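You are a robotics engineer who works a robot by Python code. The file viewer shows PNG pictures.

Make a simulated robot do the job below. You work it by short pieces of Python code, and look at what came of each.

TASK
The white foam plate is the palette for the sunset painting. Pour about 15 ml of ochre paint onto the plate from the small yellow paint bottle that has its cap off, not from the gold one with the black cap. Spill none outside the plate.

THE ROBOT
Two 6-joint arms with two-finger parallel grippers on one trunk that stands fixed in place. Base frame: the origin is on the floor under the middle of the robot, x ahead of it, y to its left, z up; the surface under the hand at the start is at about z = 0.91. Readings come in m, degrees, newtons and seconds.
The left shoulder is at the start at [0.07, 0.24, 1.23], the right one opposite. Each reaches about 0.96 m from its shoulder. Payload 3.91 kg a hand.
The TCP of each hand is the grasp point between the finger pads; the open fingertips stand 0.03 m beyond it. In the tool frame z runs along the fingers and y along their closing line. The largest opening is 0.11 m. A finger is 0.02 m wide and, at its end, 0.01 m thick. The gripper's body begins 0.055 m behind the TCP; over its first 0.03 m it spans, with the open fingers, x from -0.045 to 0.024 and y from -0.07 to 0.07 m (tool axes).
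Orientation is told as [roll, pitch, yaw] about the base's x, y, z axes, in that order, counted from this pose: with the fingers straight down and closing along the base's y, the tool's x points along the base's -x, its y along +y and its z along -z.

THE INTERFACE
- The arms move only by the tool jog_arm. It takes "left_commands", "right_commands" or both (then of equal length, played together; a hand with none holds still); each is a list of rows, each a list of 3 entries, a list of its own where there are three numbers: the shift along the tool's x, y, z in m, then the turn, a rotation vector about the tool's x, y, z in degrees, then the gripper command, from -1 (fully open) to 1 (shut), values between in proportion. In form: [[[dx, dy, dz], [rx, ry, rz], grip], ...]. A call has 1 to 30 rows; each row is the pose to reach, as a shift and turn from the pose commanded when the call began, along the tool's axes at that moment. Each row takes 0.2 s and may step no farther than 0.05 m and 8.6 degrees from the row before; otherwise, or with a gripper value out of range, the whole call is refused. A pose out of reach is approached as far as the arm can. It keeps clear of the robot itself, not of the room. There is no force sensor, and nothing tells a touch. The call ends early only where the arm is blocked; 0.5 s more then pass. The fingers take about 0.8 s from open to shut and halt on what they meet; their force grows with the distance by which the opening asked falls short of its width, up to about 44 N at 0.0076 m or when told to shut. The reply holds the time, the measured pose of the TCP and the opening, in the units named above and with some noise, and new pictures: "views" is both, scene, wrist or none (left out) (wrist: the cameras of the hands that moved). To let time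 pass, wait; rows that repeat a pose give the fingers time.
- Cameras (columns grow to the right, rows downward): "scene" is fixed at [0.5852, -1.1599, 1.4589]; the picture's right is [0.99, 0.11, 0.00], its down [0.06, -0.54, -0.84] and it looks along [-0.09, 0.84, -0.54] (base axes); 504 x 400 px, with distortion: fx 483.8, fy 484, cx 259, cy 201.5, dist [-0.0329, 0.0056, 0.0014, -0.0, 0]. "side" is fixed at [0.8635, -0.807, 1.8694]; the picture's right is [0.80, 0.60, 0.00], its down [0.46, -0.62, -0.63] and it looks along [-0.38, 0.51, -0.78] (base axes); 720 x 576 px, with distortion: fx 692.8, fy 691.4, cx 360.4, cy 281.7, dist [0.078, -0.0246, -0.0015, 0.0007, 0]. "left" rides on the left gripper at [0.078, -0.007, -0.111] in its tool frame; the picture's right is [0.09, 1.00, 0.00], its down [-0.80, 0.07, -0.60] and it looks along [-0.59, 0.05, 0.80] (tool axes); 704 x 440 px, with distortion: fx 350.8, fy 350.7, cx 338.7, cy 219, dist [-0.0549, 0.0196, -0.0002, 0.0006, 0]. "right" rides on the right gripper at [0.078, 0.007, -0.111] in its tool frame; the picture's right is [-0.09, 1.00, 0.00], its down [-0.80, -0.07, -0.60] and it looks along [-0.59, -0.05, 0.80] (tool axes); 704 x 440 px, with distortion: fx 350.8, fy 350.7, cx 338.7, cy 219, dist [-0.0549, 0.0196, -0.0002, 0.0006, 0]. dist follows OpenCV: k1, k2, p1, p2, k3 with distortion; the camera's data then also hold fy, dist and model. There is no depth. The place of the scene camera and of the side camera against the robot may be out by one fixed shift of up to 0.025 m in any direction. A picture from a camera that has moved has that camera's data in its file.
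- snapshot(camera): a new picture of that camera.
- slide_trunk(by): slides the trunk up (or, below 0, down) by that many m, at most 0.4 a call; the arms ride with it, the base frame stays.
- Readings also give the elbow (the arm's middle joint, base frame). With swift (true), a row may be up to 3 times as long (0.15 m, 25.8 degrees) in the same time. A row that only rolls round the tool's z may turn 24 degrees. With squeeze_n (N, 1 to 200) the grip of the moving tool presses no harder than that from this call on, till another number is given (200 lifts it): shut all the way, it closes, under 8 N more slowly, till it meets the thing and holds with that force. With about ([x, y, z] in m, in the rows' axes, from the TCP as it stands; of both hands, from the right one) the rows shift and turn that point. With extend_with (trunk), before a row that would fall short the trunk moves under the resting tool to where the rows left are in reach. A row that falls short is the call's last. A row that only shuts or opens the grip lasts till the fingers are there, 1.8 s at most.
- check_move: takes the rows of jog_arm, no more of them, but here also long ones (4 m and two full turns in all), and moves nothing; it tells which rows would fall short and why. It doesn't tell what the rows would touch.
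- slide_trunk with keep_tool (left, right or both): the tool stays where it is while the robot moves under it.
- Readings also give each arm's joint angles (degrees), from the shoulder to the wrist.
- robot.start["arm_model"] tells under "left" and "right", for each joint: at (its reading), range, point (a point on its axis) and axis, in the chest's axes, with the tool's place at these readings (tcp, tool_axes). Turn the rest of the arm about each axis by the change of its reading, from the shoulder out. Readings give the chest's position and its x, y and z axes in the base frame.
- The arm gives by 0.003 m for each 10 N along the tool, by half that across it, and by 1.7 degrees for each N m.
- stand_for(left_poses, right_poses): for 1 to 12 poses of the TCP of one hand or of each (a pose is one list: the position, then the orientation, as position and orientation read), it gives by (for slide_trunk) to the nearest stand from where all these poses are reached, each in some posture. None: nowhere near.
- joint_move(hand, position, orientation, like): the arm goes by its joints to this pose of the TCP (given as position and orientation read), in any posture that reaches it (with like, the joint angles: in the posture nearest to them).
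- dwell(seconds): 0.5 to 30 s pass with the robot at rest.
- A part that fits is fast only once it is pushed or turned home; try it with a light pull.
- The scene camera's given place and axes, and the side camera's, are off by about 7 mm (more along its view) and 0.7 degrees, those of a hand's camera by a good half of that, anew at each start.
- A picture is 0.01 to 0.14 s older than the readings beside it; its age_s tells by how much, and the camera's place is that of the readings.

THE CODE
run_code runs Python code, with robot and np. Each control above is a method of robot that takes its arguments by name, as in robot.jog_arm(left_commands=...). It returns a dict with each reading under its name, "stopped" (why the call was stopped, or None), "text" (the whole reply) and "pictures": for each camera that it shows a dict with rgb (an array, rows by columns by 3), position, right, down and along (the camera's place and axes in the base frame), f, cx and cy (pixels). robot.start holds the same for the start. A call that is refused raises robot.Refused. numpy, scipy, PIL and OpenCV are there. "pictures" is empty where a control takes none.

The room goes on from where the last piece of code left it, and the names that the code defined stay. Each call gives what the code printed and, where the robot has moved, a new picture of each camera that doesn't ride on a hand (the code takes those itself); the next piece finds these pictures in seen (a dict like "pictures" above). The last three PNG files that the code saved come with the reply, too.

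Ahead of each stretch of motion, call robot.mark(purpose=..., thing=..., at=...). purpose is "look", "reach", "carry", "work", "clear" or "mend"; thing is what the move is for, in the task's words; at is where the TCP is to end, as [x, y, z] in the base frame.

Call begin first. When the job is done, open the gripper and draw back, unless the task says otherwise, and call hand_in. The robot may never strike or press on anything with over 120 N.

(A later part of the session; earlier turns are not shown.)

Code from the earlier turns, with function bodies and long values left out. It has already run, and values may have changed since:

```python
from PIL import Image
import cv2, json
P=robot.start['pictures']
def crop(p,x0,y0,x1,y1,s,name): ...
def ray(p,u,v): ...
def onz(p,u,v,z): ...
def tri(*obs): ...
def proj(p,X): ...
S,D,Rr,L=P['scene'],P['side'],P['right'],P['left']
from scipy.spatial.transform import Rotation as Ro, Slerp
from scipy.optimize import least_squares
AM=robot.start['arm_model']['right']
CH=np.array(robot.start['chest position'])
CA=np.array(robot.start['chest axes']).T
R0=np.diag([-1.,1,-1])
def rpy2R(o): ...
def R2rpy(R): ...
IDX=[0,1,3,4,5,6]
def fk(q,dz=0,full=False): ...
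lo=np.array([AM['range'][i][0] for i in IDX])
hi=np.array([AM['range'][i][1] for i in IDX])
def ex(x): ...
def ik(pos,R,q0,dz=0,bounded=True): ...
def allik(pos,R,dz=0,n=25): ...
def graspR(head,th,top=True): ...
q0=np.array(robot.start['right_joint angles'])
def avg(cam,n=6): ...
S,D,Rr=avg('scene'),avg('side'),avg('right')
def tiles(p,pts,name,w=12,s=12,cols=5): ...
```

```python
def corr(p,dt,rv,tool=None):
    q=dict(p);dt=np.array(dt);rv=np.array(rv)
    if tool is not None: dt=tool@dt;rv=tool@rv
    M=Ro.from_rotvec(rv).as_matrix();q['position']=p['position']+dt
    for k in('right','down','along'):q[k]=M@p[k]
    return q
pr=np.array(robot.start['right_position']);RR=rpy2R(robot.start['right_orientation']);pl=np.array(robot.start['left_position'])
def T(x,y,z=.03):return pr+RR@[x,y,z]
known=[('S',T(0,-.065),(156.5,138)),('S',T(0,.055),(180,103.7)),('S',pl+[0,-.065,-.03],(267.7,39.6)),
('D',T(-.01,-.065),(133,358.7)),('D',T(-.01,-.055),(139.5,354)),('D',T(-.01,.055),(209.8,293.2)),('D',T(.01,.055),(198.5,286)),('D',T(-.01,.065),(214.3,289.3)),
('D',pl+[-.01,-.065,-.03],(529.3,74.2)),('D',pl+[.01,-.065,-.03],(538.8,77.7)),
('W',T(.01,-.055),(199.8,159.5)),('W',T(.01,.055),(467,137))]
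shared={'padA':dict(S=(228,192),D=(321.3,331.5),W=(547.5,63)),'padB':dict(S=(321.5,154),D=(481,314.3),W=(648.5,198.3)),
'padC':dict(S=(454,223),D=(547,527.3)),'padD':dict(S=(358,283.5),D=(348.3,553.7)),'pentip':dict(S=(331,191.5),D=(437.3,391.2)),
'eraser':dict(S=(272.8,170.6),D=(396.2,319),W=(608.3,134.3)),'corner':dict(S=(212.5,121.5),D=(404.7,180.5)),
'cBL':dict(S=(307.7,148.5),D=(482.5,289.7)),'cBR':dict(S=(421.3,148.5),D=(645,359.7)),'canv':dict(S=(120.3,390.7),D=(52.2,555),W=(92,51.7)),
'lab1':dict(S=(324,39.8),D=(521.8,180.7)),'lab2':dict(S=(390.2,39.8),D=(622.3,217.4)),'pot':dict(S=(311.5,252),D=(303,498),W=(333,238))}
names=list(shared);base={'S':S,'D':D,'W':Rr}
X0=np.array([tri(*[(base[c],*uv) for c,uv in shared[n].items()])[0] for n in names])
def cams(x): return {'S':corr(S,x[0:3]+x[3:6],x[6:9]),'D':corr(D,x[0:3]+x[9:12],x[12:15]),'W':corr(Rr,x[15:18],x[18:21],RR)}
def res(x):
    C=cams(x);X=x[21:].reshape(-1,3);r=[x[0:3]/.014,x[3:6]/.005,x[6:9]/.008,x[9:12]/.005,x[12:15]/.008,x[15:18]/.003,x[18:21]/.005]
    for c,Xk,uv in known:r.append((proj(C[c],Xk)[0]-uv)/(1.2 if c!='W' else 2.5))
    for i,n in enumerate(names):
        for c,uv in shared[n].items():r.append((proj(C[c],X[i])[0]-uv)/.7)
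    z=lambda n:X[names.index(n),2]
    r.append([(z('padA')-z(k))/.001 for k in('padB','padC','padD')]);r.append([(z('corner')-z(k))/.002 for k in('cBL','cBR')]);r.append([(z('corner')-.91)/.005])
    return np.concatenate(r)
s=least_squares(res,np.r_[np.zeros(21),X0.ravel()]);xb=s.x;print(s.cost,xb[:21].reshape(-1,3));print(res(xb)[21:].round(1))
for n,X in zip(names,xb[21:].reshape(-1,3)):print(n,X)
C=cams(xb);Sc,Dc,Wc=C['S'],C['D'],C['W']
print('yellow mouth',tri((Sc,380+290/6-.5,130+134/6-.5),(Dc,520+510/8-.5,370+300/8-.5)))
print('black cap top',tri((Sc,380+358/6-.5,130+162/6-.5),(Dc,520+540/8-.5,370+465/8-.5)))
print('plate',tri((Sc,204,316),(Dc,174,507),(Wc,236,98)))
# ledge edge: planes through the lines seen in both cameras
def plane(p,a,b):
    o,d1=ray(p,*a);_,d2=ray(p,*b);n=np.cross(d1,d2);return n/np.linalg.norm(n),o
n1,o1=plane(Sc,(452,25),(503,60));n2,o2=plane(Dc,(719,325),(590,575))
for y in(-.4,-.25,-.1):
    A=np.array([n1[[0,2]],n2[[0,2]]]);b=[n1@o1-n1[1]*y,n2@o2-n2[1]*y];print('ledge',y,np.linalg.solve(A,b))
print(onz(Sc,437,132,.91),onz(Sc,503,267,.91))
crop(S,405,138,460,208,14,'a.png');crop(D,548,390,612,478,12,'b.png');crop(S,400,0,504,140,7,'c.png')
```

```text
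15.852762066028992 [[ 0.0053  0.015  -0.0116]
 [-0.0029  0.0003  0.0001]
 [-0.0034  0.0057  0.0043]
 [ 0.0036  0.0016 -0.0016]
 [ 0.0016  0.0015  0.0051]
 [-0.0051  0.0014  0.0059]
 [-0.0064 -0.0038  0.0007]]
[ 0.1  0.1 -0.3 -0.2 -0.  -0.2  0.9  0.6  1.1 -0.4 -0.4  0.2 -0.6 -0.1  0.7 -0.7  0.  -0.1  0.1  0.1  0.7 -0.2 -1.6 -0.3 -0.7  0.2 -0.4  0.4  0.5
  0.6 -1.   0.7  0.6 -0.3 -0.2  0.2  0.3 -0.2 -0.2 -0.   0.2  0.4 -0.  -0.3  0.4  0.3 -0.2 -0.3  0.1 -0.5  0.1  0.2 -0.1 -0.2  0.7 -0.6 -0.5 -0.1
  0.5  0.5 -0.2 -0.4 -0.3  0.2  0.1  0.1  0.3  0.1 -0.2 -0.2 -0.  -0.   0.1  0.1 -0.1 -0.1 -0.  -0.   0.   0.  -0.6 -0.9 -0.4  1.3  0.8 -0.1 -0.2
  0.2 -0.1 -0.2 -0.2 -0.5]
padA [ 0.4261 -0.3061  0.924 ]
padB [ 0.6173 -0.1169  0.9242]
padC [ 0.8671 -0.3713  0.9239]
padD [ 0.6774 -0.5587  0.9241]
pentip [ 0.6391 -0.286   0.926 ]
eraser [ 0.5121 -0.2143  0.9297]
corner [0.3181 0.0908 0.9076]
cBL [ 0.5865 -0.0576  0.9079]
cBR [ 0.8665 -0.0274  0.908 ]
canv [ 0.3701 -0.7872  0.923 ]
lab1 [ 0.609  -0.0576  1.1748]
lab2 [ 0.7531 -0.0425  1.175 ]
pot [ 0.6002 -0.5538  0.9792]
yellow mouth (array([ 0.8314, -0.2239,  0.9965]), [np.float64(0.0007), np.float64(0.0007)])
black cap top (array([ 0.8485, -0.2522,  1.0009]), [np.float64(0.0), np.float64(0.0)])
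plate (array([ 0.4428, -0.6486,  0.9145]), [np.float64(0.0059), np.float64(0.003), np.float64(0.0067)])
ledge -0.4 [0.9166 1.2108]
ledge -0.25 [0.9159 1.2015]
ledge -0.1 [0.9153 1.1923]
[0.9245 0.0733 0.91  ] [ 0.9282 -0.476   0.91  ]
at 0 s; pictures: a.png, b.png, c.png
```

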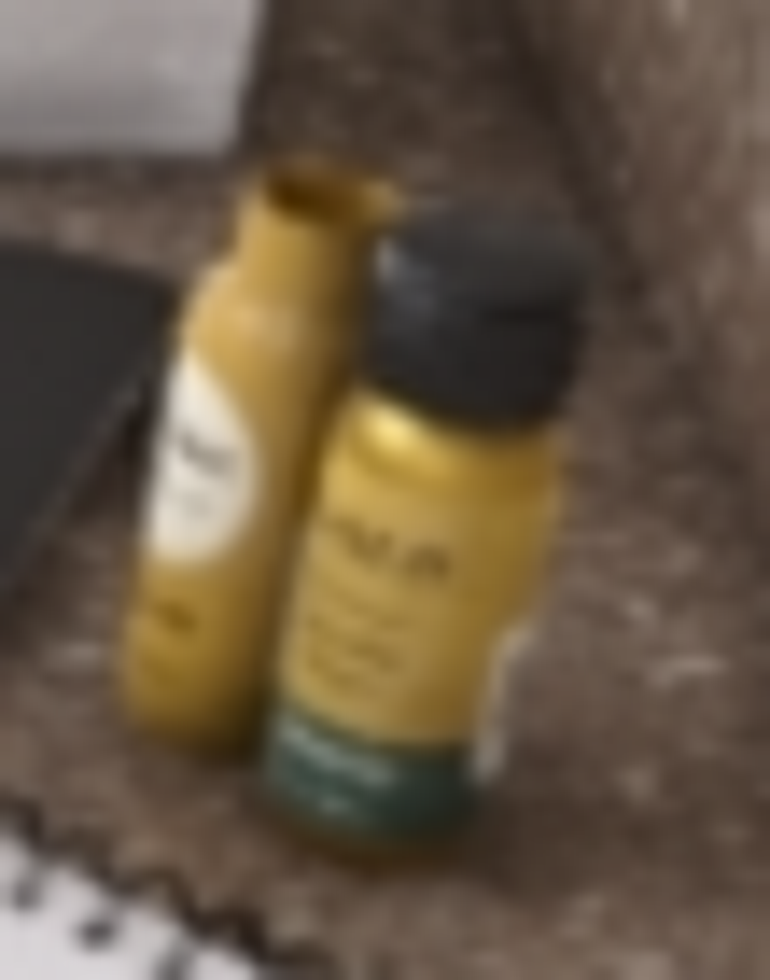

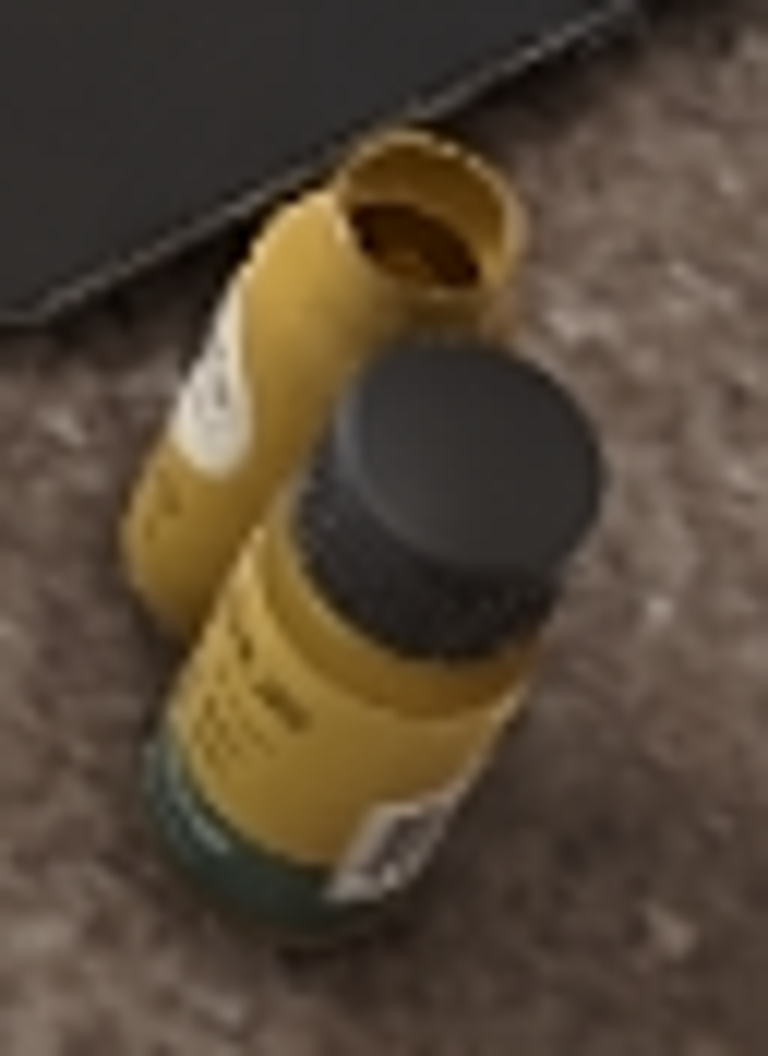

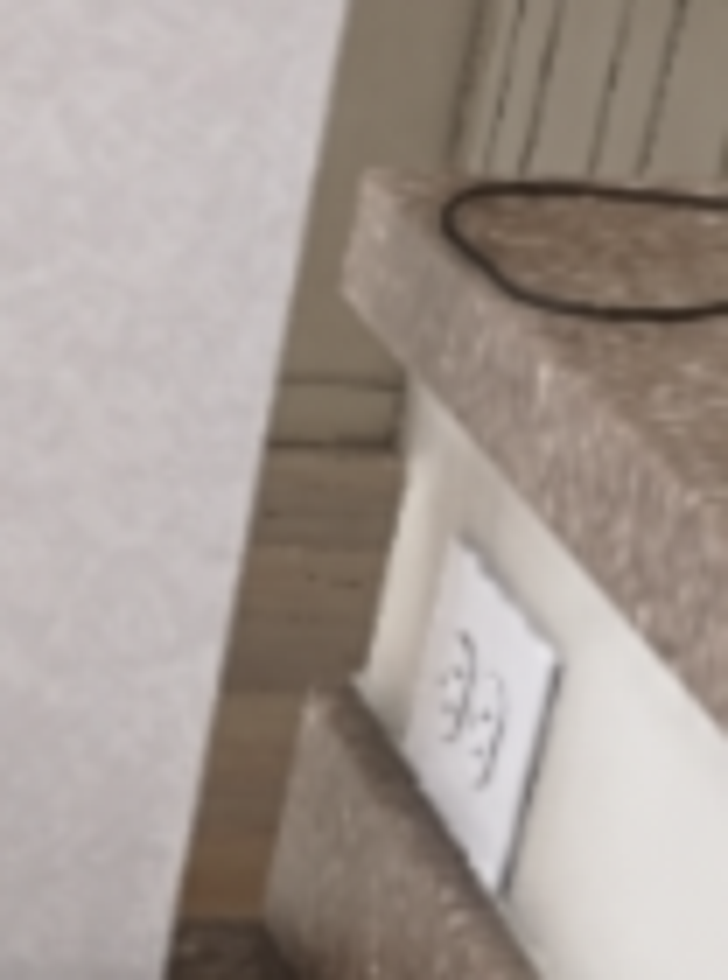

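```python
def circfit(obs,x0):
    def f(x): 
        return np.array([np.linalg.norm(onz(p,u,v,x[2])[:2]-x[:2])-x[3] for p,u,v in obs])
    s=least_squares(f,x0);return s.x,np.abs(s.fun).max()
def rim(p,seed,rmax):
    g=cv2.cvtColor(p['rgb'],cv2.COLOR_RGB2GRAY).astype(np.float32);out=[]
    from scipy.ndimage import map_coordinates
    for a in np.radians(np.arange(0,360,10)):
        rr=np.arange(30,rmax,.25);u=seed[0]+rr*np.cos(a);v=seed[1]+rr*np.sin(a)
        val=map_coordinates(g,[v,u],order=1,cval=0);d=val[:-8]-val[8:];i=np.argmax(d)+4
        if 2<v[i]<g.shape[0]-3 and d.max()>50: out.append((p,u[i],v[i]))
    return out
obs=rim(Sc,(204,318),78)+rim(Dc,(174,510),92)+[o for o in rim(Wc,(236,100),100) if not(o[1]<220 and o[2]>150)]
PL,e=circfit(obs,[.44,-.65,.925,.09]);print('plate rim',PL,e,len(obs))
ZT=.908;YB=np.array([.8314,-.2239]);TH=45
def gpose(xy,head=-45,th=TH,ztip=.950,fwd=.003):
    R=graspR(head,th);h=np.array([np.cos(np.radians(head)),np.sin(np.radians(head)),0])
    return np.r_[xy,ztip]+fwd*h-.03*R[:,2],R
pg,Rg=gpose(YB);lipT=Rg.T@(np.r_[YB,.9965]+.011*np.array([.707,-.707,0])-pg);print(pg,lipT)
for dz in(.1,.15,.18):
    q,e=ik(pg,Rg,[53,-10,0,57,-44,-85,-125],dz);print(dz,q.round(0),round(e,4),[p.round(2) for p in fk(q,dz,True)[2][3:6]])
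dz=.15
for head in(-45,-90,-120,-135,-150,-180,0):
    for phi in(0,55,85):
        R=graspR(head,TH-phi);p=np.r_[PL[:2],ZT+(.13 if phi==0 else .065)]-R@lipT
        for q in allik(p,R,dz,n=8):
            if q[5]<0:print(head,phi,q.round(0),[p.round(2) for p in fk(q,dz,True)[2][3:6:2]])
```

```text
plate rim [ 0.4485 -0.649   0.9277  0.1003] 0.0009237585632523027 98
[ 0.8185 -0.211   0.9712] [ 0.0385 -0.      0.0028]
0.1 [  45.  -11.    0.   55.  -44.  -72. -126.] 0.0 [array([ 0.37, -0.16,  1.06]), array([ 0.48, -0.14,  1.06]), array([ 0.72, -0.12,  1.11])]
0.15 [  45.  -11.    0.   48.  -45.  -67. -121.] 0.0 [array([ 0.37, -0.16,  1.11]), array([ 0.48, -0.15,  1.09]), array([ 0.72, -0.12,  1.11])]
0.18 [  45.  -10.    0.   43.  -46.  -63. -117.] 0.0 [array([ 0.37, -0.17,  1.14]), array([ 0.48, -0.15,  1.11]), array([ 0.72, -0.12,  1.11])]
-45 55 [  -0.   63.    0.   86.   70.  -95. -139.] [array([ 0.09, -0.6 ,  1.19]), array([ 0.45, -0.65,  1.17])]
-90 55 [  1.  62.   0.  85.  72. -89. -94.] [array([ 0.09, -0.6 ,  1.19]), array([ 0.45, -0.64,  1.17])]
-90 85 [   9.   60.    0.   64.   96. -101. -110.] [array([ 0.12, -0.59,  1.18]), array([ 0.45, -0.74,  1.15])]
-120 55 [-59. 118.   0.  85. 143. -31. -83.] [array([ 0.25, -0.6 ,  1.46]), array([ 0.45, -0.65,  1.17])]
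-120 55 [  1.  62.   0.  85.  71. -85. -65.] [array([ 0.09, -0.6 ,  1.19]), array([ 0.45, -0.65,  1.17])]
-120 85 [ -8.  69.   0.  74. 113. -70. -87.] [array([ 0.07, -0.62,  1.23]), array([ 0.4 , -0.73,  1.15])]
-135 55 [-59. 118.   0.  85. 142. -29. -68.] [array([ 0.25, -0.6 ,  1.46]), array([ 0.45, -0.65,  1.17])]
-135 55 [  2.  62.   0.  85.  69. -83. -50.] [array([ 0.09, -0.6 ,  1.18]), array([ 0.45, -0.65,  1.17])]
-135 85 [-19.  76.   0.  80. 121. -52. -77.] [array([ 0.06, -0.64,  1.28]), array([ 0.38, -0.72,  1.15])]
-150 55 [-59. 119.   0.  85. 140. -27. -51.] [array([ 0.25, -0.6 ,  1.46]), array([ 0.45, -0.65,  1.17])]
-150 55 [  2.  61.   0.  85.  67. -81. -35.] [array([ 0.1 , -0.6 ,  1.18]), array([ 0.45, -0.65,  1.17])]
-150 85 [-43.  94.   0.  85. 159. -26. -88.] [array([ 0.1 , -0.65,  1.39]), array([ 0.37, -0.7 ,  1.15])]
-150 85 [-33.  86.   0.  85. 135. -31. -71.] [array([ 0.07, -0.65,  1.34]), array([ 0.37, -0.7 ,  1.15])]
-180 55 [  2.  61.   0.  84.  62. -79.  -5.] [array([ 0.1 , -0.6 ,  1.18]), array([ 0.45, -0.65,  1.17])]
at 0 s; pictures: none, as the robot has not moved
```

```python
Z=np.array([0,0,1.])
def hv(a):return np.array([np.cos(np.radians(a)),np.sin(np.radians(a)),0])
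mouthT=Rg.T@(np.r_[YB,.9965]-pg)
def pourpose(psi,al,phi,lip,rl=.011):
    Ru=graspR(psi,TH);d=hv(psi+al);lT=mouthT+Ru.T@d*rl
    R=Ro.from_rotvec(np.cross(Z,d)*np.radians(phi)).as_matrix()@Ru
    return lip-R@lT,R
def segd(P_,a,b):
    t=np.clip((P_-a)@(b-a)/((b-a)@(b-a)),0,1);return np.linalg.norm(P_-a-t[:,None]*(b-a),axis=1)
boxes=[((-.045,-.07,-.085),(.024,.07,-.055)),((-.03,-.08,-.125),(.03,.08,-.085)),((-.065,-.025,-.135),(-.03,.025,-.08)),((-.01,-.027,-.055),(.01,.027,.03))]
def vis(cam,p,R,pts,c):
    n=0;tot=0
    for r,k in((0,1),(.02,6),(.035,10)):
        for a in np.arange(k)*360/k:
            X=c+r*hv(a);Pn=X+np.linspace(0,.7,120)[:,None]*(cam['position']-X);Tn=(Pn-p)@R
            hit=any(np.any(np.all((Tn>l)&(Tn<h),1)) for l,h in boxes) or segd(Pn,pts[5],p-.13*R[:,2]).min()<.05 or segd(Pn,pts[5],pts[3]).min()<.055
            tot+=1;n+=not hit
    return n/tot
cp=np.r_[PL[:2],ZT+.003]
for psi in(-30,-45,-60,-75,-90,-110):
    for al in(-90,-60,-30,0,30,60,75,90):
        q=np.array([10,50,0,85,50,-80,-90.]);o=[];ok=True
        for phi in(0,30,55,70,85):
            p,R=pourpose(psi,al,phi,cp+[0,0,.13-.065*min(phi/55,1)]);q,e=ik(p,R,q,.15);ok&=e<2e-3;o.append(q)
            if not ok:break
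        if not ok: continue
        pts=fk(q,.15,True)[2]
        low=min((p+R@np.array([x,y,z]))[2] for l,h in boxes for x in(l[0],h[0]) for y in(l[1],h[1]) for z in(l[2],h[2]))
        print(psi,al,o[0].round(0),o[-1].round(0),'vis %.2f %.2f low %.3f'%(vis(Sc,p,R,pts,cp),vis(Dc,p,R,pts,cp),low))
```

```text
-60 -90 [-16.  64.   0. 110.  15. -77. -94.] [-32.  57.   0.  96. -84. -32.  51.] vis 1.00 0.88 low 0.908
-75 -90 [ -5.  53.   0. 107.   8. -92. -95.] [-26.  50.   0.  98. -63. -40.  25.] vis 1.00 0.82 low 0.908
-75 0 [ -8.  54.   0. 109.   9. -93. -92.] [  16.   56.    0.   61.   86. -113. -122.] vis 1.00 0.12 low 0.973
-90 -90 [   3.   46.    0.  101.    1. -104.  -92.] [-18.  43.   0.  98. -54. -51.   9.] vis 1.00 0.82 low 0.908
-90 -60 [   3.   45.    0.  102.    0. -104.  -92.] [-44.  80.   0. 102. -47. -29.  60.] vis 1.00 0.88 low 0.949
-90 0 [   1.   46.    0.  104.    1. -105.  -91.] [   9.   60.    0.   65.   96. -101. -109.] vis 1.00 0.35 low 0.973
-110 -90 [  13.   40.    0.   92.   -6. -115.  -85.] [ -8.  35.   0.  94. -54. -67.   0.] vis 1.00 0.65 low 0.908
at 0 s; pictures: none, as the robot has not moved
```

```python
def margin(q): return min(np.min(q[IDX]-lo),np.min(hi-q[IDX]),90-q[1],abs(q[5]))
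for dz in(.15,.2):
  for psi in(-30,-50,-70,-90,-110,-130):
    for al in(-60,-40,-20,0,20,40,60):
        q=np.array([0,60,0,85,50,-80,-90.]);o=[];ok=True
        for phi in(40,55,70,88):
            p,R=pourpose(psi,al,phi,cp+[.005,.005,.075-.02*(phi-40)/48]);q,e=ik(p,R,q,dz);ok&=e<2e-3;o.append(q)
            if not ok:break
        if not ok: continue
        pts=fk(q,dz,True)[2]
        low=min((p+R@np.array([x,y,z]))[2] for l,h in boxes for x in(l[0],h[0]) for y in(l[1],h[1]) for z in(l[2],h[2]))
        m=min(margin(q) for q in o)
        if m>8:print(dz,psi,al,o[0].round(0),o[-1].round(0),'m %d vis %.2f %.2f low %.3f'%(m,vis(Sc,p,R,pts,cp),vis(Dc,p,R,pts,cp),low))
```

```text
0.15 -70 -20 [-16.  73.   0.  99.  65. -63. -94.] [  -4.   65.    0.   69.  115.  -82. -127.] m 13 vis 1.00 0.76 low 0.957
0.15 -90 -60 [-16.  61.   0. 106.  22. -63. -51.] [-38.  72.   0. 101. -49. -24.  55.] m 15 vis 1.00 0.88 low 0.938
0.15 -90 -20 [ -8.  65.   0.  99.  55. -74. -75.] [ -19.   74.    0.   78.  130.  -56. -117.] m 11 vis 1.00 0.82 low 0.957
0.15 -90 0 [  1.  59.   0.  93.  54. -93. -87.] [  12.   58.    0.   61.   96. -103. -111.] m 11 vis 1.00 0.18 low 0.966
0.15 -110 -60 [ -4.  51.   0. 102.  12. -81. -45.] [-26.  59.   0. 104. -23. -42.  24.] m 30 vis 1.00 0.76 low 0.938
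0.15 -110 0 [  6.  55.   0.  90.  50. -98. -71.] [  0.  64.   0.  69. 109. -83. -96.] m 17 vis 1.00 0.35 low 0.966
0.15 -130 -60 [  5.  44.   0.  95.   4. -95. -37.] [-15.  47.   0. 103. -22. -61.  15.] m 20 vis 1.00 0.65 low 0.938
0.15 -130 -40 [  4.  50.   0.  96.  24. -92. -38.] [-32.  73.   0. 104.  -2. -34.  37.] m 16 vis 1.00 0.71 low 0.951
0.15 -130 0 [  10.   53.    0.   86.   48. -101.  -54.] [-13.  71.   0.  77. 119. -59. -82.] m 14 vis 1.00 0.41 low 0.966
0.2 -50 -40 [ -26.   72.    0.   95.   69.  -38. -114.] [  -9.   61.    0.   65.  127.  -71. -153.] m 17 vis 1.00 1.00 low 0.951
0.2 -50 -20 [ -17.   67.    0.   93.   68.  -60. -122.] [  13.   54.    0.   53.   93. -104. -147.] m 11 vis 1.00 0.53 low 0.957
0.2 -70 -40 [-20.  66.   0.  98.  50. -49. -86.] [ -23.   66.    0.   77.  140.  -43. -146.] m 18 vis 1.00 1.00 low 0.951
0.2 -70 -20 [-12.  63.   0.  95.  57. -66. -99.] [   1.   59.    0.   62.  108.  -84. -131.] m 24 vis 1.00 0.76 low 0.957
0.2 -90 -60 [-13.  53.   0. 100.  16. -60. -56.] [-29.  58.   0.  94. -50. -15.  44.] m 14 vis 1.00 0.88 low 0.938
0.2 -90 -40 [-12.  58.   0.  98.  37. -63. -67.] [ -31.   69.    0.   87.  147.  -17. -139.] m 16 vis 1.00 0.88 low 0.951
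0.2 -90 -20 [ -7.  58.   0.  94.  48. -74. -80.] [ -12.   64.    0.   72.  119.  -61. -117.] m 23 vis 1.00 0.82 low 0.957
0.2 -90 0 [  1.  53.   0.  89.  48. -90. -91.] [  14.   53.    0.   55.   90. -102. -116.] m 12 vis 1.00 0.18 low 0.966
0.2 -110 -60 [ -4.  45.   0.  96.   7. -76. -47.] [-22.  50.   0.  97. -28. -35.  20.] m 35 vis 1.00 0.76 low 0.938
0.2 -110 -40 [ -4.  51.   0.  96.  27. -76. -52.] [-31.  67.   0.  94.  16.  -8.   2.] m 8 vis 1.00 0.82 low 0.951
0.2 -110 -20 [ -1.  53.   0.  92.  41. -82. -63.] [ -22.   68.    0.   81.  122.  -37. -101.] m 21 vis 1.00 0.82 low 0.957
0.2 -110 0 [  5.  50.   0.  85.  45. -94. -74.] [   4.   58.    0.   63.  102.  -84. -100.] m 20 vis 1.00 0.35 low 0.966
0.2 -130 -60 [  4.  39.   0.  90.  -0. -89. -37.] [-13.  41.   0.  96. -28. -55.  15.] m 26 vis 1.00 0.65 low 0.938
0.2 -130 -40 [  3.  46.   0.  91.  19. -87. -40.] [-25.  60.   0.  98.   1. -31.  20.] m 28 vis 1.00 0.71 low 0.951
0.2 -130 -20 [  4.  49.   0.  88.  35. -88. -47.] [-28.  70.   0.  89.  99. -18. -63.] m 18 vis 1.00 0.65 low 0.957
0.2 -130 0 [  9.  49.   0.  81.  44. -96. -57.] [ -7.  62.   0.  71. 111. -63. -85.] m 18 vis 1.00 0.41 low 0.966
at 0 s; pictures: none, as the robot has not moved
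```

```python
TH=42;HEAD=-42;DZ=.17
pg,Rg=gpose(YB,HEAD,TH);print(pg,R2rpy(Rg))
qg,e=ik(pg,Rg,[45,-10,0,45,-44,-65,-120],DZ);print(qg.round(0),e,[p.round(3) for p in fk(qg,DZ,True)[2][3:6]])
ppre=pg+[-.045,-.01,.115]
qpre,e=ik(ppre,Rg,qg,DZ);print(ppre,qpre.round(0),e)
for t in np.linspace(0,1,11):
    q=q0+(qpre-q0)*t;p,R,pts=fk(q,DZ,True);print(round(t,1),p.round(3),R[:,2].round(2),'elb',pts[3].round(2),'wr',pts[5].round(3))
print(robot.stand_for(right_poses=[list(pg)+list(R2rpy(Rg))])['text'])
```

```text
[ 0.8187 -0.2125  0.9723] [  0.  42. 138.]
[  45.  -10.    0.   46.  -40.  -65. -124.] 2.6844880952381302e-15 [array([ 0.367, -0.171,  1.125]), array([ 0.481, -0.155,  1.108]), array([ 0.724, -0.127,  1.114])]
[ 0.7737 -0.2225  1.0873] [  40.  -11.    0.   73.  -38.  -82. -139.] 7.884045603720034e-12
0.0 [ 0.391 -0.533  1.383] [ 0. -0. -1.] elb [ 0.06 -0.64  1.47] wr [ 0.391 -0.533  1.573]
0.1 [ 0.444 -0.561  1.345] [ 0.16 -0.01 -0.99] elb [ 0.09 -0.65  1.39] wr [ 0.413 -0.559  1.533]
0.2 [ 0.496 -0.58   1.304] [ 0.29 -0.03 -0.96] elb [ 0.13 -0.64  1.32] wr [ 0.441 -0.574  1.486]
0.3 [ 0.546 -0.588  1.26 ] [ 0.38 -0.07 -0.92] elb [ 0.16 -0.61  1.26] wr [ 0.474 -0.574  1.436]
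0.4 [ 0.593 -0.582  1.215] [ 0.43 -0.12 -0.89] elb [ 0.2  -0.57  1.2 ] wr [ 0.51  -0.559  1.384]
0.5 [ 0.637 -0.56   1.17 ] [ 0.46 -0.17 -0.87] elb [ 0.24 -0.52  1.16] wr [ 0.549 -0.527  1.335]
0.6 [ 0.676 -0.521  1.13 ] [ 0.47 -0.23 -0.85] elb [ 0.27 -0.46  1.12] wr [ 0.587 -0.478  1.291]
0.7 [ 0.711 -0.466  1.098] [ 0.47 -0.29 -0.84] elb [ 0.3  -0.39  1.1 ] wr [ 0.622 -0.412  1.257]
0.8 [ 0.74  -0.396  1.078] [ 0.47 -0.34 -0.82] elb [ 0.32 -0.32  1.09] wr [ 0.651 -0.331  1.233]
0.9 [ 0.761 -0.314  1.074] [ 0.47 -0.4  -0.79] elb [ 0.34 -0.24  1.09] wr [ 0.671 -0.239  1.223]
1.0 [ 0.774 -0.222  1.087] [ 0.5  -0.45 -0.74] elb [ 0.34 -0.16  1.1 ] wr [ 0.679 -0.137  1.229]
by: -0.1
at 0 s; pictures: scene, side
```

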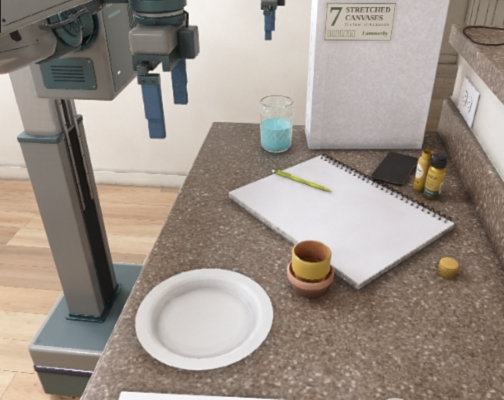

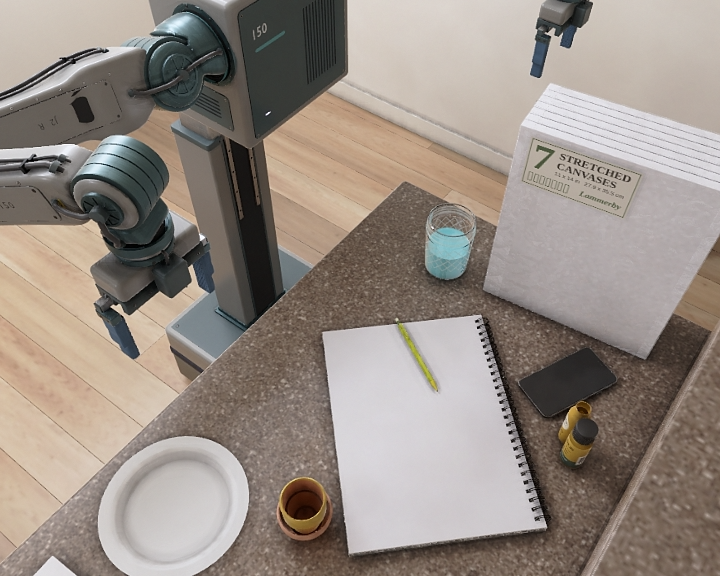

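```python
robot.mark(purpose='reach',thing='small yellow paint bottle',at=[float(v) for v in pg])
r=robot.slide_trunk(by=DZ);print(r['text'])
r=robot.joint_move(hand='right',position=[float(v) for v in ppre],orientation=[float(v) for v in R2rpy(Rg)],like=[float(v) for v in qpre]);print(r['text'])
W1=avg('right');Image.fromarray(W1['rgb']).resize((1408,880),Image.BICUBIC).save('a.png')
```

```text
time_s: 2.8
left_position: [0.4518, 0.3782, 1.2782]
left_orientation: [0.1, 0.0, 0.0]
left_finger_gap: 0.11
left_joint angles: [-19.0, 143.7, 0.0, 122.4, 130.0, -46.9, 25.7]
left_elbow: [0.1969, 0.4821, 1.7075]
right_position: [0.395, -0.5354, 1.3815]
right_orientation: [0.1, 0.2, 0.1]
right_finger_gap: 0.1102
right_joint angles: [21.1, 99.1, 0.0, 111.4, 106.3, -106.3, 22.0]
right_elbow: [0.0646, -0.6466, 1.4659]
trunk travel left (down, up): [-0.895, 0.045]
chest position: [0.003, -0.0007, 1.399]
chest axes: [[1.0, 0.0, -0.0022], [0.0, 1.0, 0.0006], [0.0022, -0.0006, 1.0]]
time_s: 8.5
left_position: [0.4514, 0.3786, 1.2772]
left_orientation: [0.0, 0.0, 0.0]
left_finger_gap: 0.11
left_joint angles: [-18.7, 143.6, 0.0, 122.6, 129.8, -46.9, 25.9]
left_elbow: [0.1958, 0.4821, 1.7049]
right_position: [0.7732, -0.2234, 1.0879]
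right_orientation: [-0.2, 42.1, 137.9]
right_finger_gap: 0.1102
right_joint angles: [39.2, -11.2, 0.0, 75.0, -38.1, -82.7, -139.3]
right_elbow: [0.3375, -0.1605, 1.0997]
trunk travel left (down, up): [-0.895, 0.045]
chest position: [0.0044, 0.0024, 1.4]
chest axes: [[1.0, 0.0, -0.0031], [0.0, 1.0, -0.0011], [0.0031, 0.0011, 1.0]]
at 8 s; pictures: scene, side, a.png
```

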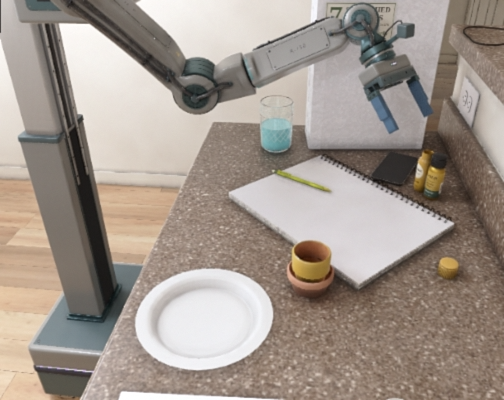

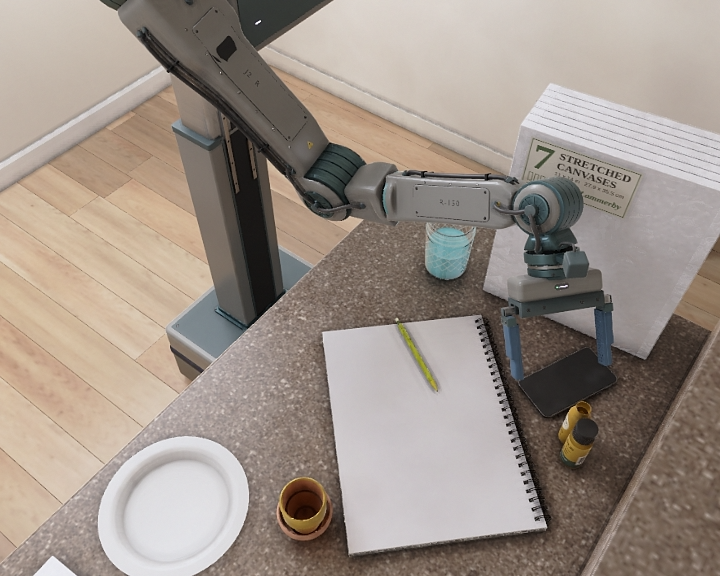

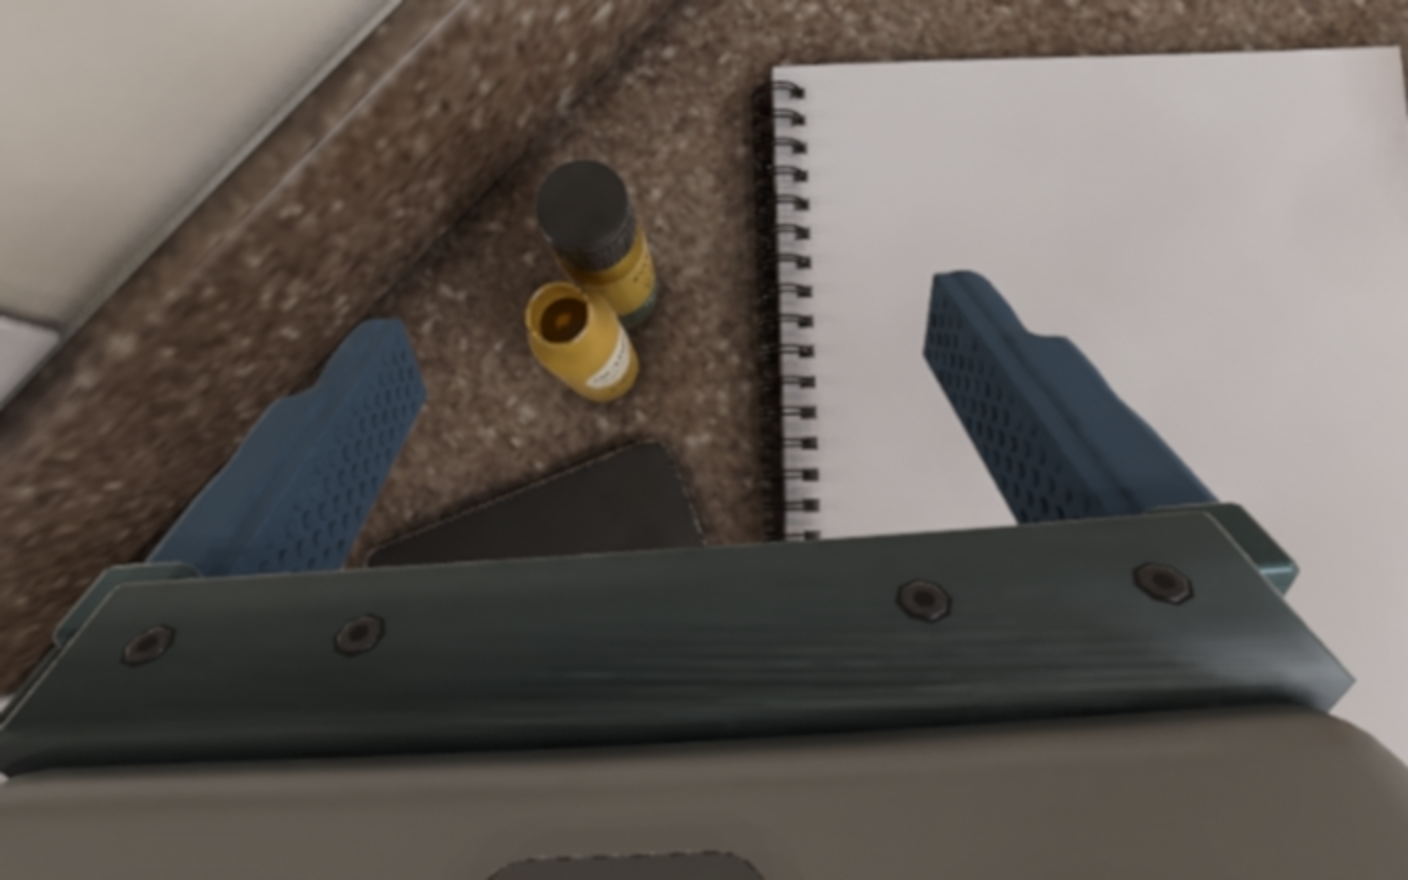

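```python
S1,D1=avg('scene'),avg('side');p1=np.array(r['right_position']);R1=rpy2R(r['right_orientation'])
crop(W1,250,70,340,210,8,'a.png')
tiles(W1,[(386,33),(699,23),(200,160),(467,137),(212,194),(462,177),(329,221),(183,278)],'b.png',cols=4)
tiles(S1,[(392,131),(427,115)],'t1.png',cols=2);tiles(D1,[(519,378),(605,365)],'t2.png',cols=2)
Image.fromarray(np.hstack([np.array(Image.open('t1.png')),np.array(Image.open('t2.png'))])).save('c.png')
for c in (Sc,Dc):
    print([proj(c,p1+R1@[x,y,.03])[0].round(1) for y in(-.055,.055,-.065,.065) for x in(.01,-.01)])
W1c=corr(W1,xb[15:18],xb[18:21],R1)
print(proj(W1c,[[.8314,-.2239,.9965],[.8485,-.2522,1.0009],[.8671,-.3713,.9239],[.6774,-.5587,.9241]]))
print([proj(W1c,p1+R1@[x,y,.03])[0].round(1) for y in(-.055,.055) for x in(.01,-.01)])
```

```text
[array([431.6, 112.7]), array([424. , 116.8]), array([400. , 127.9]), array([392.4, 132. ]), array([434.3, 111.4]), array([426.7, 115.5]), array([396.9, 129.4]), array([389.3, 133.5])]
[array([605. , 366.3]), array([597.7, 362.4]), array([524.4, 379.8]), array([518.8, 375.6]), array([612.3, 365.1]), array([604.8, 361.2]), array([517.1, 381.1]), array([511.6, 376.8])]
[[278.6781 162.6645]
 [289.4021 111.6826]
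 [385.7711  37.5766]
 [695.4566  27.6862]]
[array([203.6, 158.2]), array([217. , 197.1]), array([462.8, 136. ]), array([457.5, 177.7])]
at 8 s; pictures: t1.png, t2.png, c.png
```

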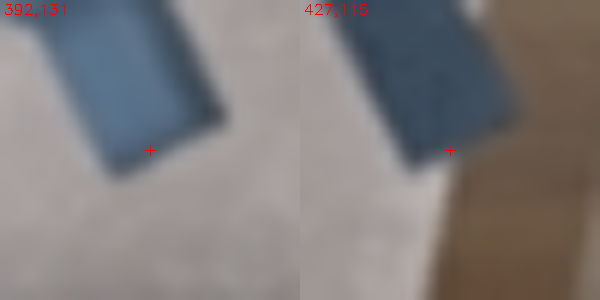

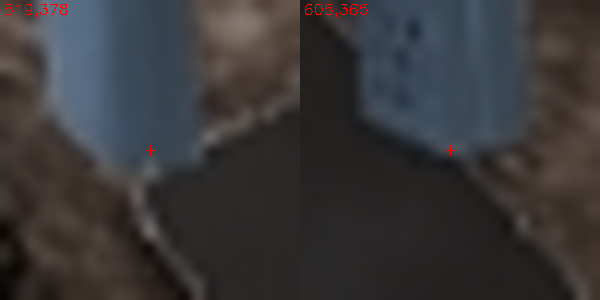

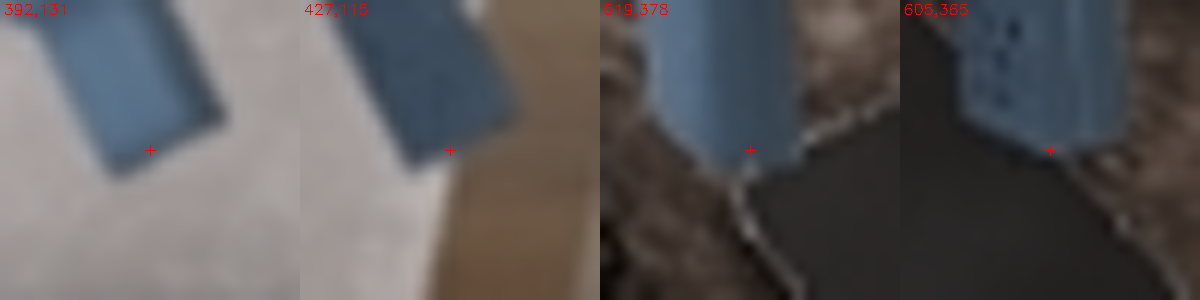

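View /workdir/runs/start0/a.png

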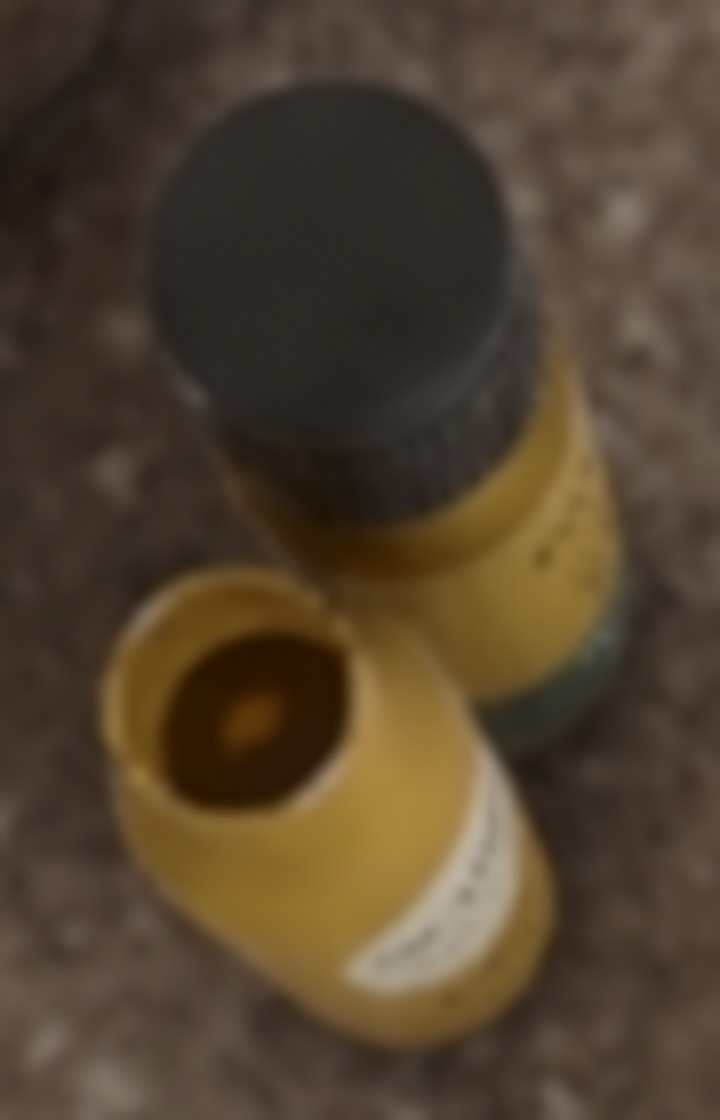

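View /workdir/runs/start0/b.png

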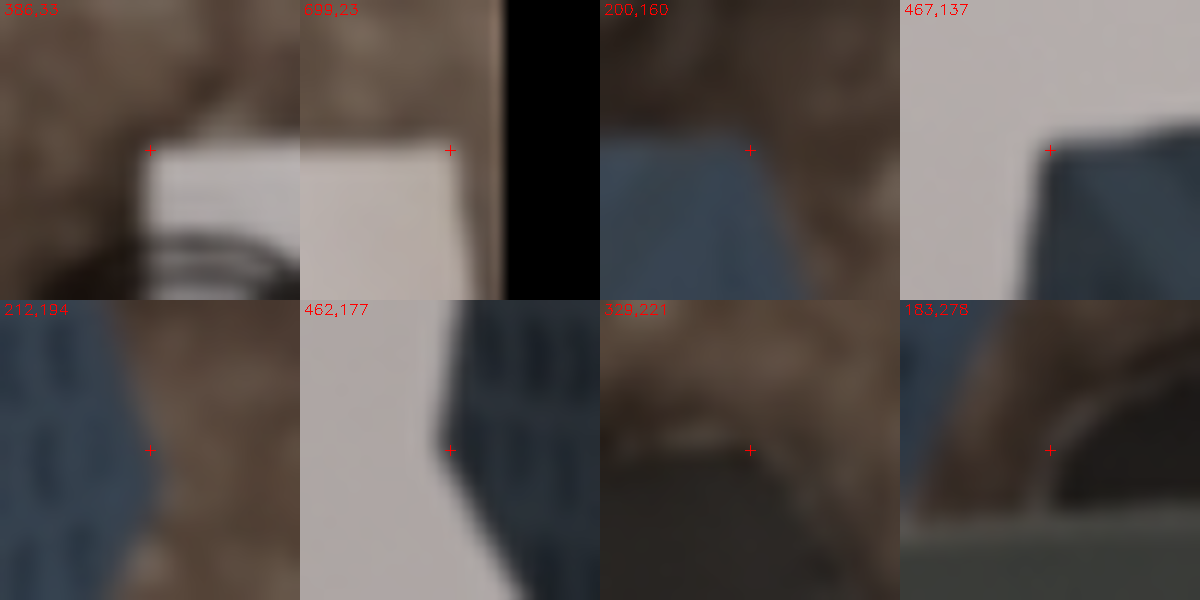

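```python
def T1(x,y,z=.03):return p1+R1@[x,y,z]
known2=[k for k in known if k[0]!='W']+[('S',T1(-.01,.065),(389.4,133.5)),('S',T1(.01,.055),(398.5,128.6)),('S',T1(-.01,-.055),(423.8,116.8)),('D',T1(-.01,-.055),(597.6,362.3)),('D',T1(.01,-.055),(604.5,365.7)),('D',T1(.01,.055),(523.3,378.8))]
fing=[((.01,-1),(200,158.7)),((-.01,-1),(213.5,197)),((.01,1),(466.2,136)),((-.01,1),(460.7,177))]
shared['padC']['W1']=(385.5,32.3);shared['padD']['W1']=(699.5,22.4)
shared['ymouth']=dict(S=(405+317/14-.5,138+197/14-.5),D=(548+430/12-.5,390+213/12-.5),W1=(278.5,156.0))
shared['gcap']=dict(S=(405+487/14-.5,138+250/14-.5),D=(548+475/12-.5,390+457/12-.5),W1=(290.75,102.3))
names=list(shared);base['W1']=W1
X0=np.array([tri(*[(base[c],*uv) for c,uv in shared[n].items()])[0] for n in names])
def cams(x): return {'S':corr(S,x[0:3]+x[3:6],x[6:9]),'D':corr(D,x[0:3]+x[9:12],x[12:15]),'W':corr(Rr,x[15:18],x[18:21],RR),'W1':corr(W1,x[15:18],x[18:21],R1)}
def res(x):
    C=cams(x);X=x[24:].reshape(-1,3);r=[x[0:3]/.014,x[3:6]/.005,x[6:9]/.008,x[9:12]/.005,x[12:15]/.008,x[15:18]/.003,x[18:21]/.005,x[21:24]/.0015]
    for c,Xk,uv in known2:r.append((proj(C[c],Xk)[0]-uv)/1.)
    for (a,b),uv in fing:r.append((proj(C['W1'],T1(a,b*(.055+x[21]),.03+x[22]))[0]-uv)/1.)
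    for i,n in enumerate(names):
        for c,uv in shared[n].items():r.append((proj(C[c],X[i])[0]-uv)/.7)
    z=lambda n:X[names.index(n),2]
    r.append([(z('padA')-z(k))/.001 for k in('padB','padC','padD')]);r.append([(z('corner')-z(k))/.002 for k in('cBL','cBR')]);r.append([(z('corner')-.91)/.005])
    return np.concatenate(r)
s=least_squares(res,np.r_[np.zeros(24),X0.ravel()]);xb=s.x;print(s.cost,xb[:24].reshape(-1,3));print(res(xb)[24:].round(1))
XX=dict(zip(names,xb[24:].reshape(-1,3)))
for n,X in XX.items():print(n,X)
C=cams(xb);Sc,Dc,Wc,W1c=C['S'],C['D'],C['W'],C['W1']
def overlay(p,box,s,rings,name):
    x0,y0,x1,y1=box
    im=np.array(Image.fromarray(p['rgb']).crop(box).resize(((x1-x0)*s,(y1-y0)*s),Image.BICUBIC))
    for c,ax,rad in rings:
        ax=np.array(ax,float);e1=np.cross(ax,[.3,.9,.1]);e1/=np.linalg.norm(e1);e2=np.cross(ax,e1);a=np.linspace(0,2*np.pi,60)
        uv=(proj(p,np.array(c)+rad*(np.outer(np.cos(a),e1)+np.outer(np.sin(a),e2)))-[x0,y0]+.5)*s
        for u in uv: cv2.circle(im,(int(u[0]),int(u[1])),1,(0,255,255),-1)
    if name:Image.fromarray(im).save(name)
    return im
ym,gc=XX['ymouth'],XX['gcap']
rings=[(ym,Z,.0105),(np.r_[ym[:2],.909],Z,.015),(ym-[0,0,.022],Z,.015),(ym-[0,0,.012],Z,.0098),(gc,Z,.0148),(np.r_[gc[:2],.909],Z,.0165)]
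overlay(W1c,(250,70,340,210),7,rings,'a.png');overlay(Dc,(548,390,612,478),11,rings,'b.png');overlay(Sc,(405,138,460,208),13,rings,'c.png');
```

```text
19.973044181284372 [[ 0.0058  0.0146 -0.0101]
 [-0.0035 -0.0005  0.    ]
 [-0.0035  0.0038  0.0038]
 [ 0.0043  0.0024 -0.0013]
 [ 0.0002  0.0015  0.0055]
 [-0.0048  0.0021  0.0052]
 [-0.0035 -0.0077  0.0022]
 [ 0.0014 -0.0014 -0.    ]]
[-0.   0.4 -0.6  0.2 -0.4  0.   1.1  0.5  1.4 -0.7 -0.5  0.2 -0.8 -0.2  0.7 -1.  -0.2 -0.4 -0.1 -0.2 -0.8  0.5  0.7 -0.2 -0.6  0.5 -0.6 -0.3 -0.2
  0.2  0.5  0.7 -0.2 -0.3  0.1  0.1 -0.2 -0.5 -0.2  0.3 -0.8 -0.2 -0.5  0.3  0.4  0.6 -1.   0.6  0.5 -0.2 -0.1  0.3  0.5 -0.3  0.3  0.2  0.4  0.4
  0.   0.1 -0.5 -0.3 -0.3 -0.2  0.4  0.2 -0.2 -0.3  0.  -0.6  0.1  0.3 -0.1 -0.2  0.6 -0.7 -0.5  0.   0.4  0.5 -0.1 -0.4 -0.4  0.3  0.2  0.1  0.2
  0.1 -0.  -0.1 -0.1 -0.1  0.2  0.2 -0.1 -0.1  0.1  0.1 -0.  -0.1 -0.4 -1.1 -0.3  1.3  0.6 -0.3  0.7 -0.4  0.4  0.2  0.4  0.3  0.4  0.2 -0.4 -0.2
 -0.1 -0.  -0.1 -0.  -0.3 -0.2 -0.3 -0.2]
padA [ 0.4274 -0.3075  0.9259]
padB [ 0.6185 -0.1188  0.926 ]
padC [ 0.8687 -0.3724  0.9259]
padD [ 0.6783 -0.56    0.9262]
pentip [ 0.6403 -0.2872  0.9275]
eraser [ 0.5135 -0.2157  0.9312]
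corner [0.3197 0.0887 0.9091]
cBL [ 0.5878 -0.0593  0.9095]
cBR [ 0.8676 -0.0292  0.9098]
canv [ 0.3711 -0.7883  0.924 ]
lab1 [ 0.6101 -0.0588  1.1761]
lab2 [ 0.7542 -0.044   1.1766]
pot [ 0.6014 -0.5546  0.9806]
ymouth [ 0.8326 -0.226   0.9998]
gcap [ 0.8494 -0.2556  1.0061]
at 8 s; pictures: a.png, b.png, c.png
```

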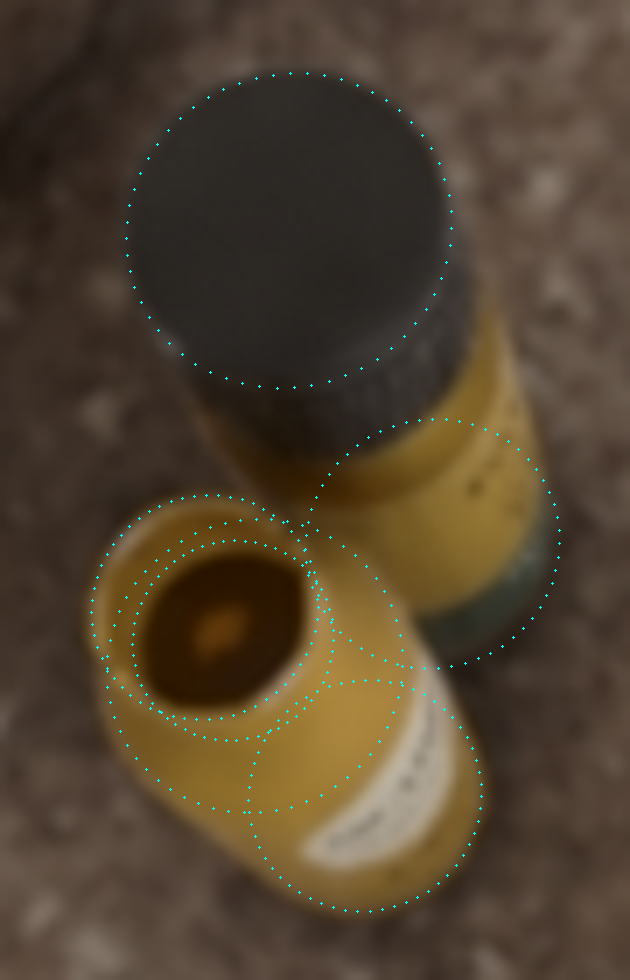

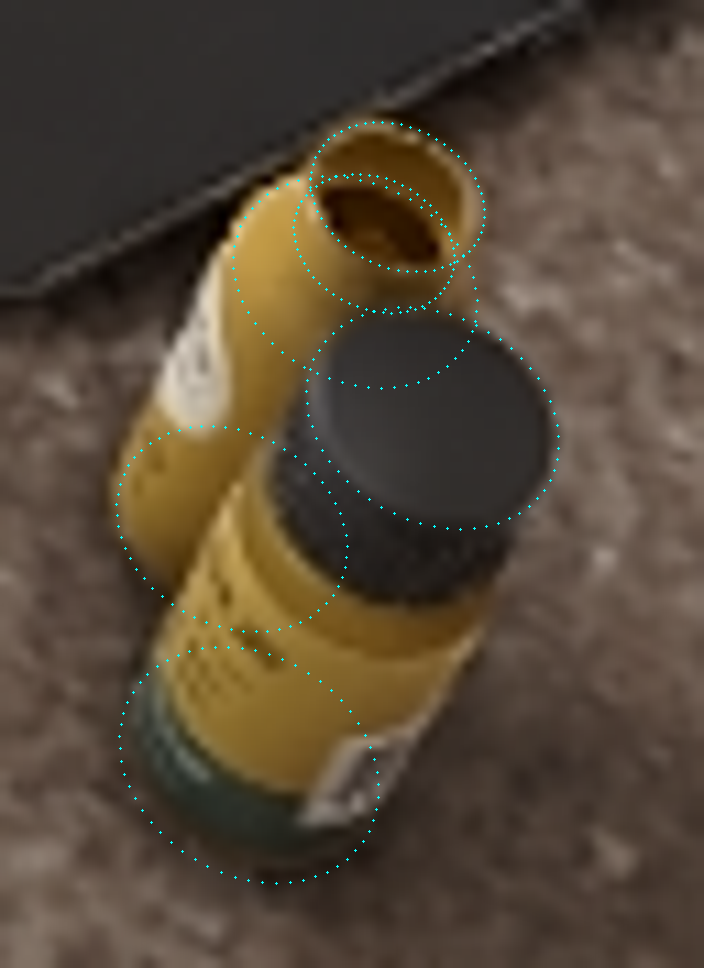

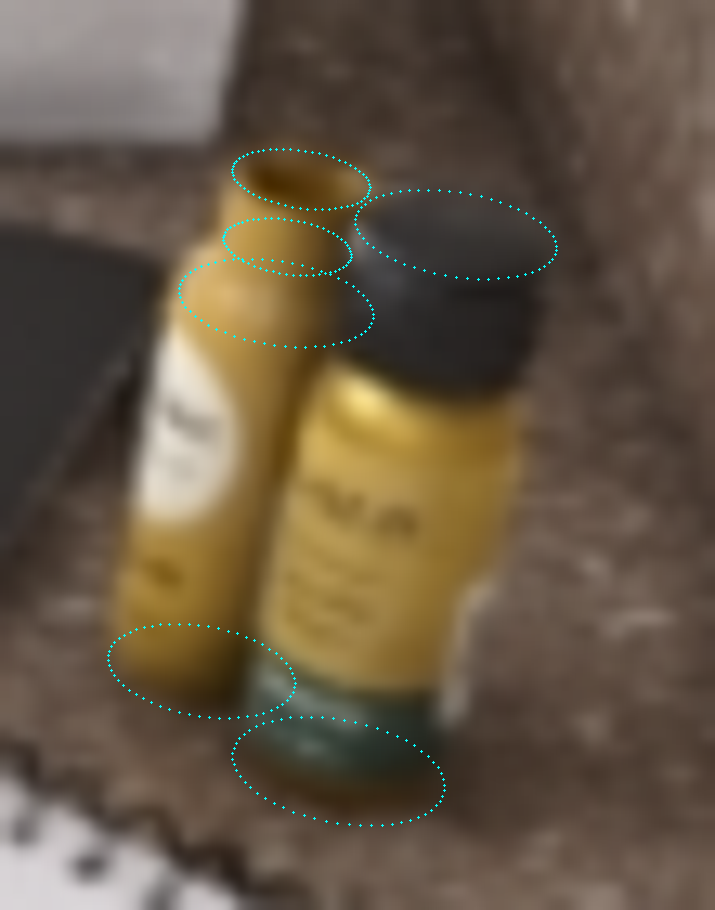

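```python
ZT=.910;YB=ym[:2].copy()
cur=[ppre.copy(),Rg.copy()]
def rows_for(poses,grips):
    p0,R0_=cur
    if np.isscalar(grips):grips=[grips]*len(poses)
    return [[[float(v) for v in R0_.T@(p-p0)],[float(v) for v in Ro.from_matrix(R0_.T@R).as_rotvec(degrees=True)],float(g)] for (p,R),g in zip(poses,grips)]
def show(r):print({k:r[k] for k in('time_s','right_position','right_orientation','right_finger_gap','right_joint angles','stopped')})
def go(poses,grips,views='none',**kw):
    global last
    r=robot.jog_arm(right_commands=rows_for(poses,grips),views=views,**kw);last=r
    cur[0],cur[1]=poses[-1][0].copy(),poses[-1][1].copy();show(r)
    e=np.linalg.norm(np.array(r['right_position'])-cur[0])
    if r['stopped'] or e>.004:print('!!',e,r['text'])
    return r
def ease(n):
    t=np.arange(1,n+1)/n;return (1-np.cos(np.pi*t))/2
def bez(P_,t):
    P_=[np.array(p,float) for p in P_]
    while len(P_)>1:P_=[a*(1-t)+b*t for a,b in zip(P_,P_[1:])]
    return P_[0]
def wcam(W,R):return corr(W,xb[15:18],xb[18:21],R)
pg,Rg=gpose(YB,HEAD,TH,ztip=.950,fwd=.0055);print(pg)
poses=[(bez([ppre,pg+[0,0,.085],pg+[0,0,.05],pg],t),Rg) for t in ease(10)]
g=1-2*.064/.11;grips=[-1+(g+1)*min(1,(i+1)/4) for i in range(10)]
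print(robot.check_move(right_commands=rows_for(poses,grips))['text'])
robot.mark(purpose='reach',thing='small yellow paint bottle',at=[float(v) for v in pg])
r=go(poses,grips)
W2=avg('right');p2=np.array(r['right_position']);R2=rpy2R(r['right_orientation']);W2c=wcam(W2,R2)
rings=[(ym,Z,.0108),(ym-[0,0,.022],Z,.0157),(gc,Z,.0148)]
overlay(W2c,(180,0,500,280),4,rings,'a.png');
```

```text
[ 0.8217 -0.2163  0.9723]
every row is in reach
{'time_s': 10.8, 'right_position': [0.8224, -0.2168, 0.9716], 'right_orientation': [0.3, 42.2, 138.1], 'right_finger_gap': 0.0643, 'right_joint angles': [44.3, -9.3, 0.0, 47.3, -40.3, -65.2, -124.6], 'stopped': None}
at 11 s; pictures: scene, side, a.png
```

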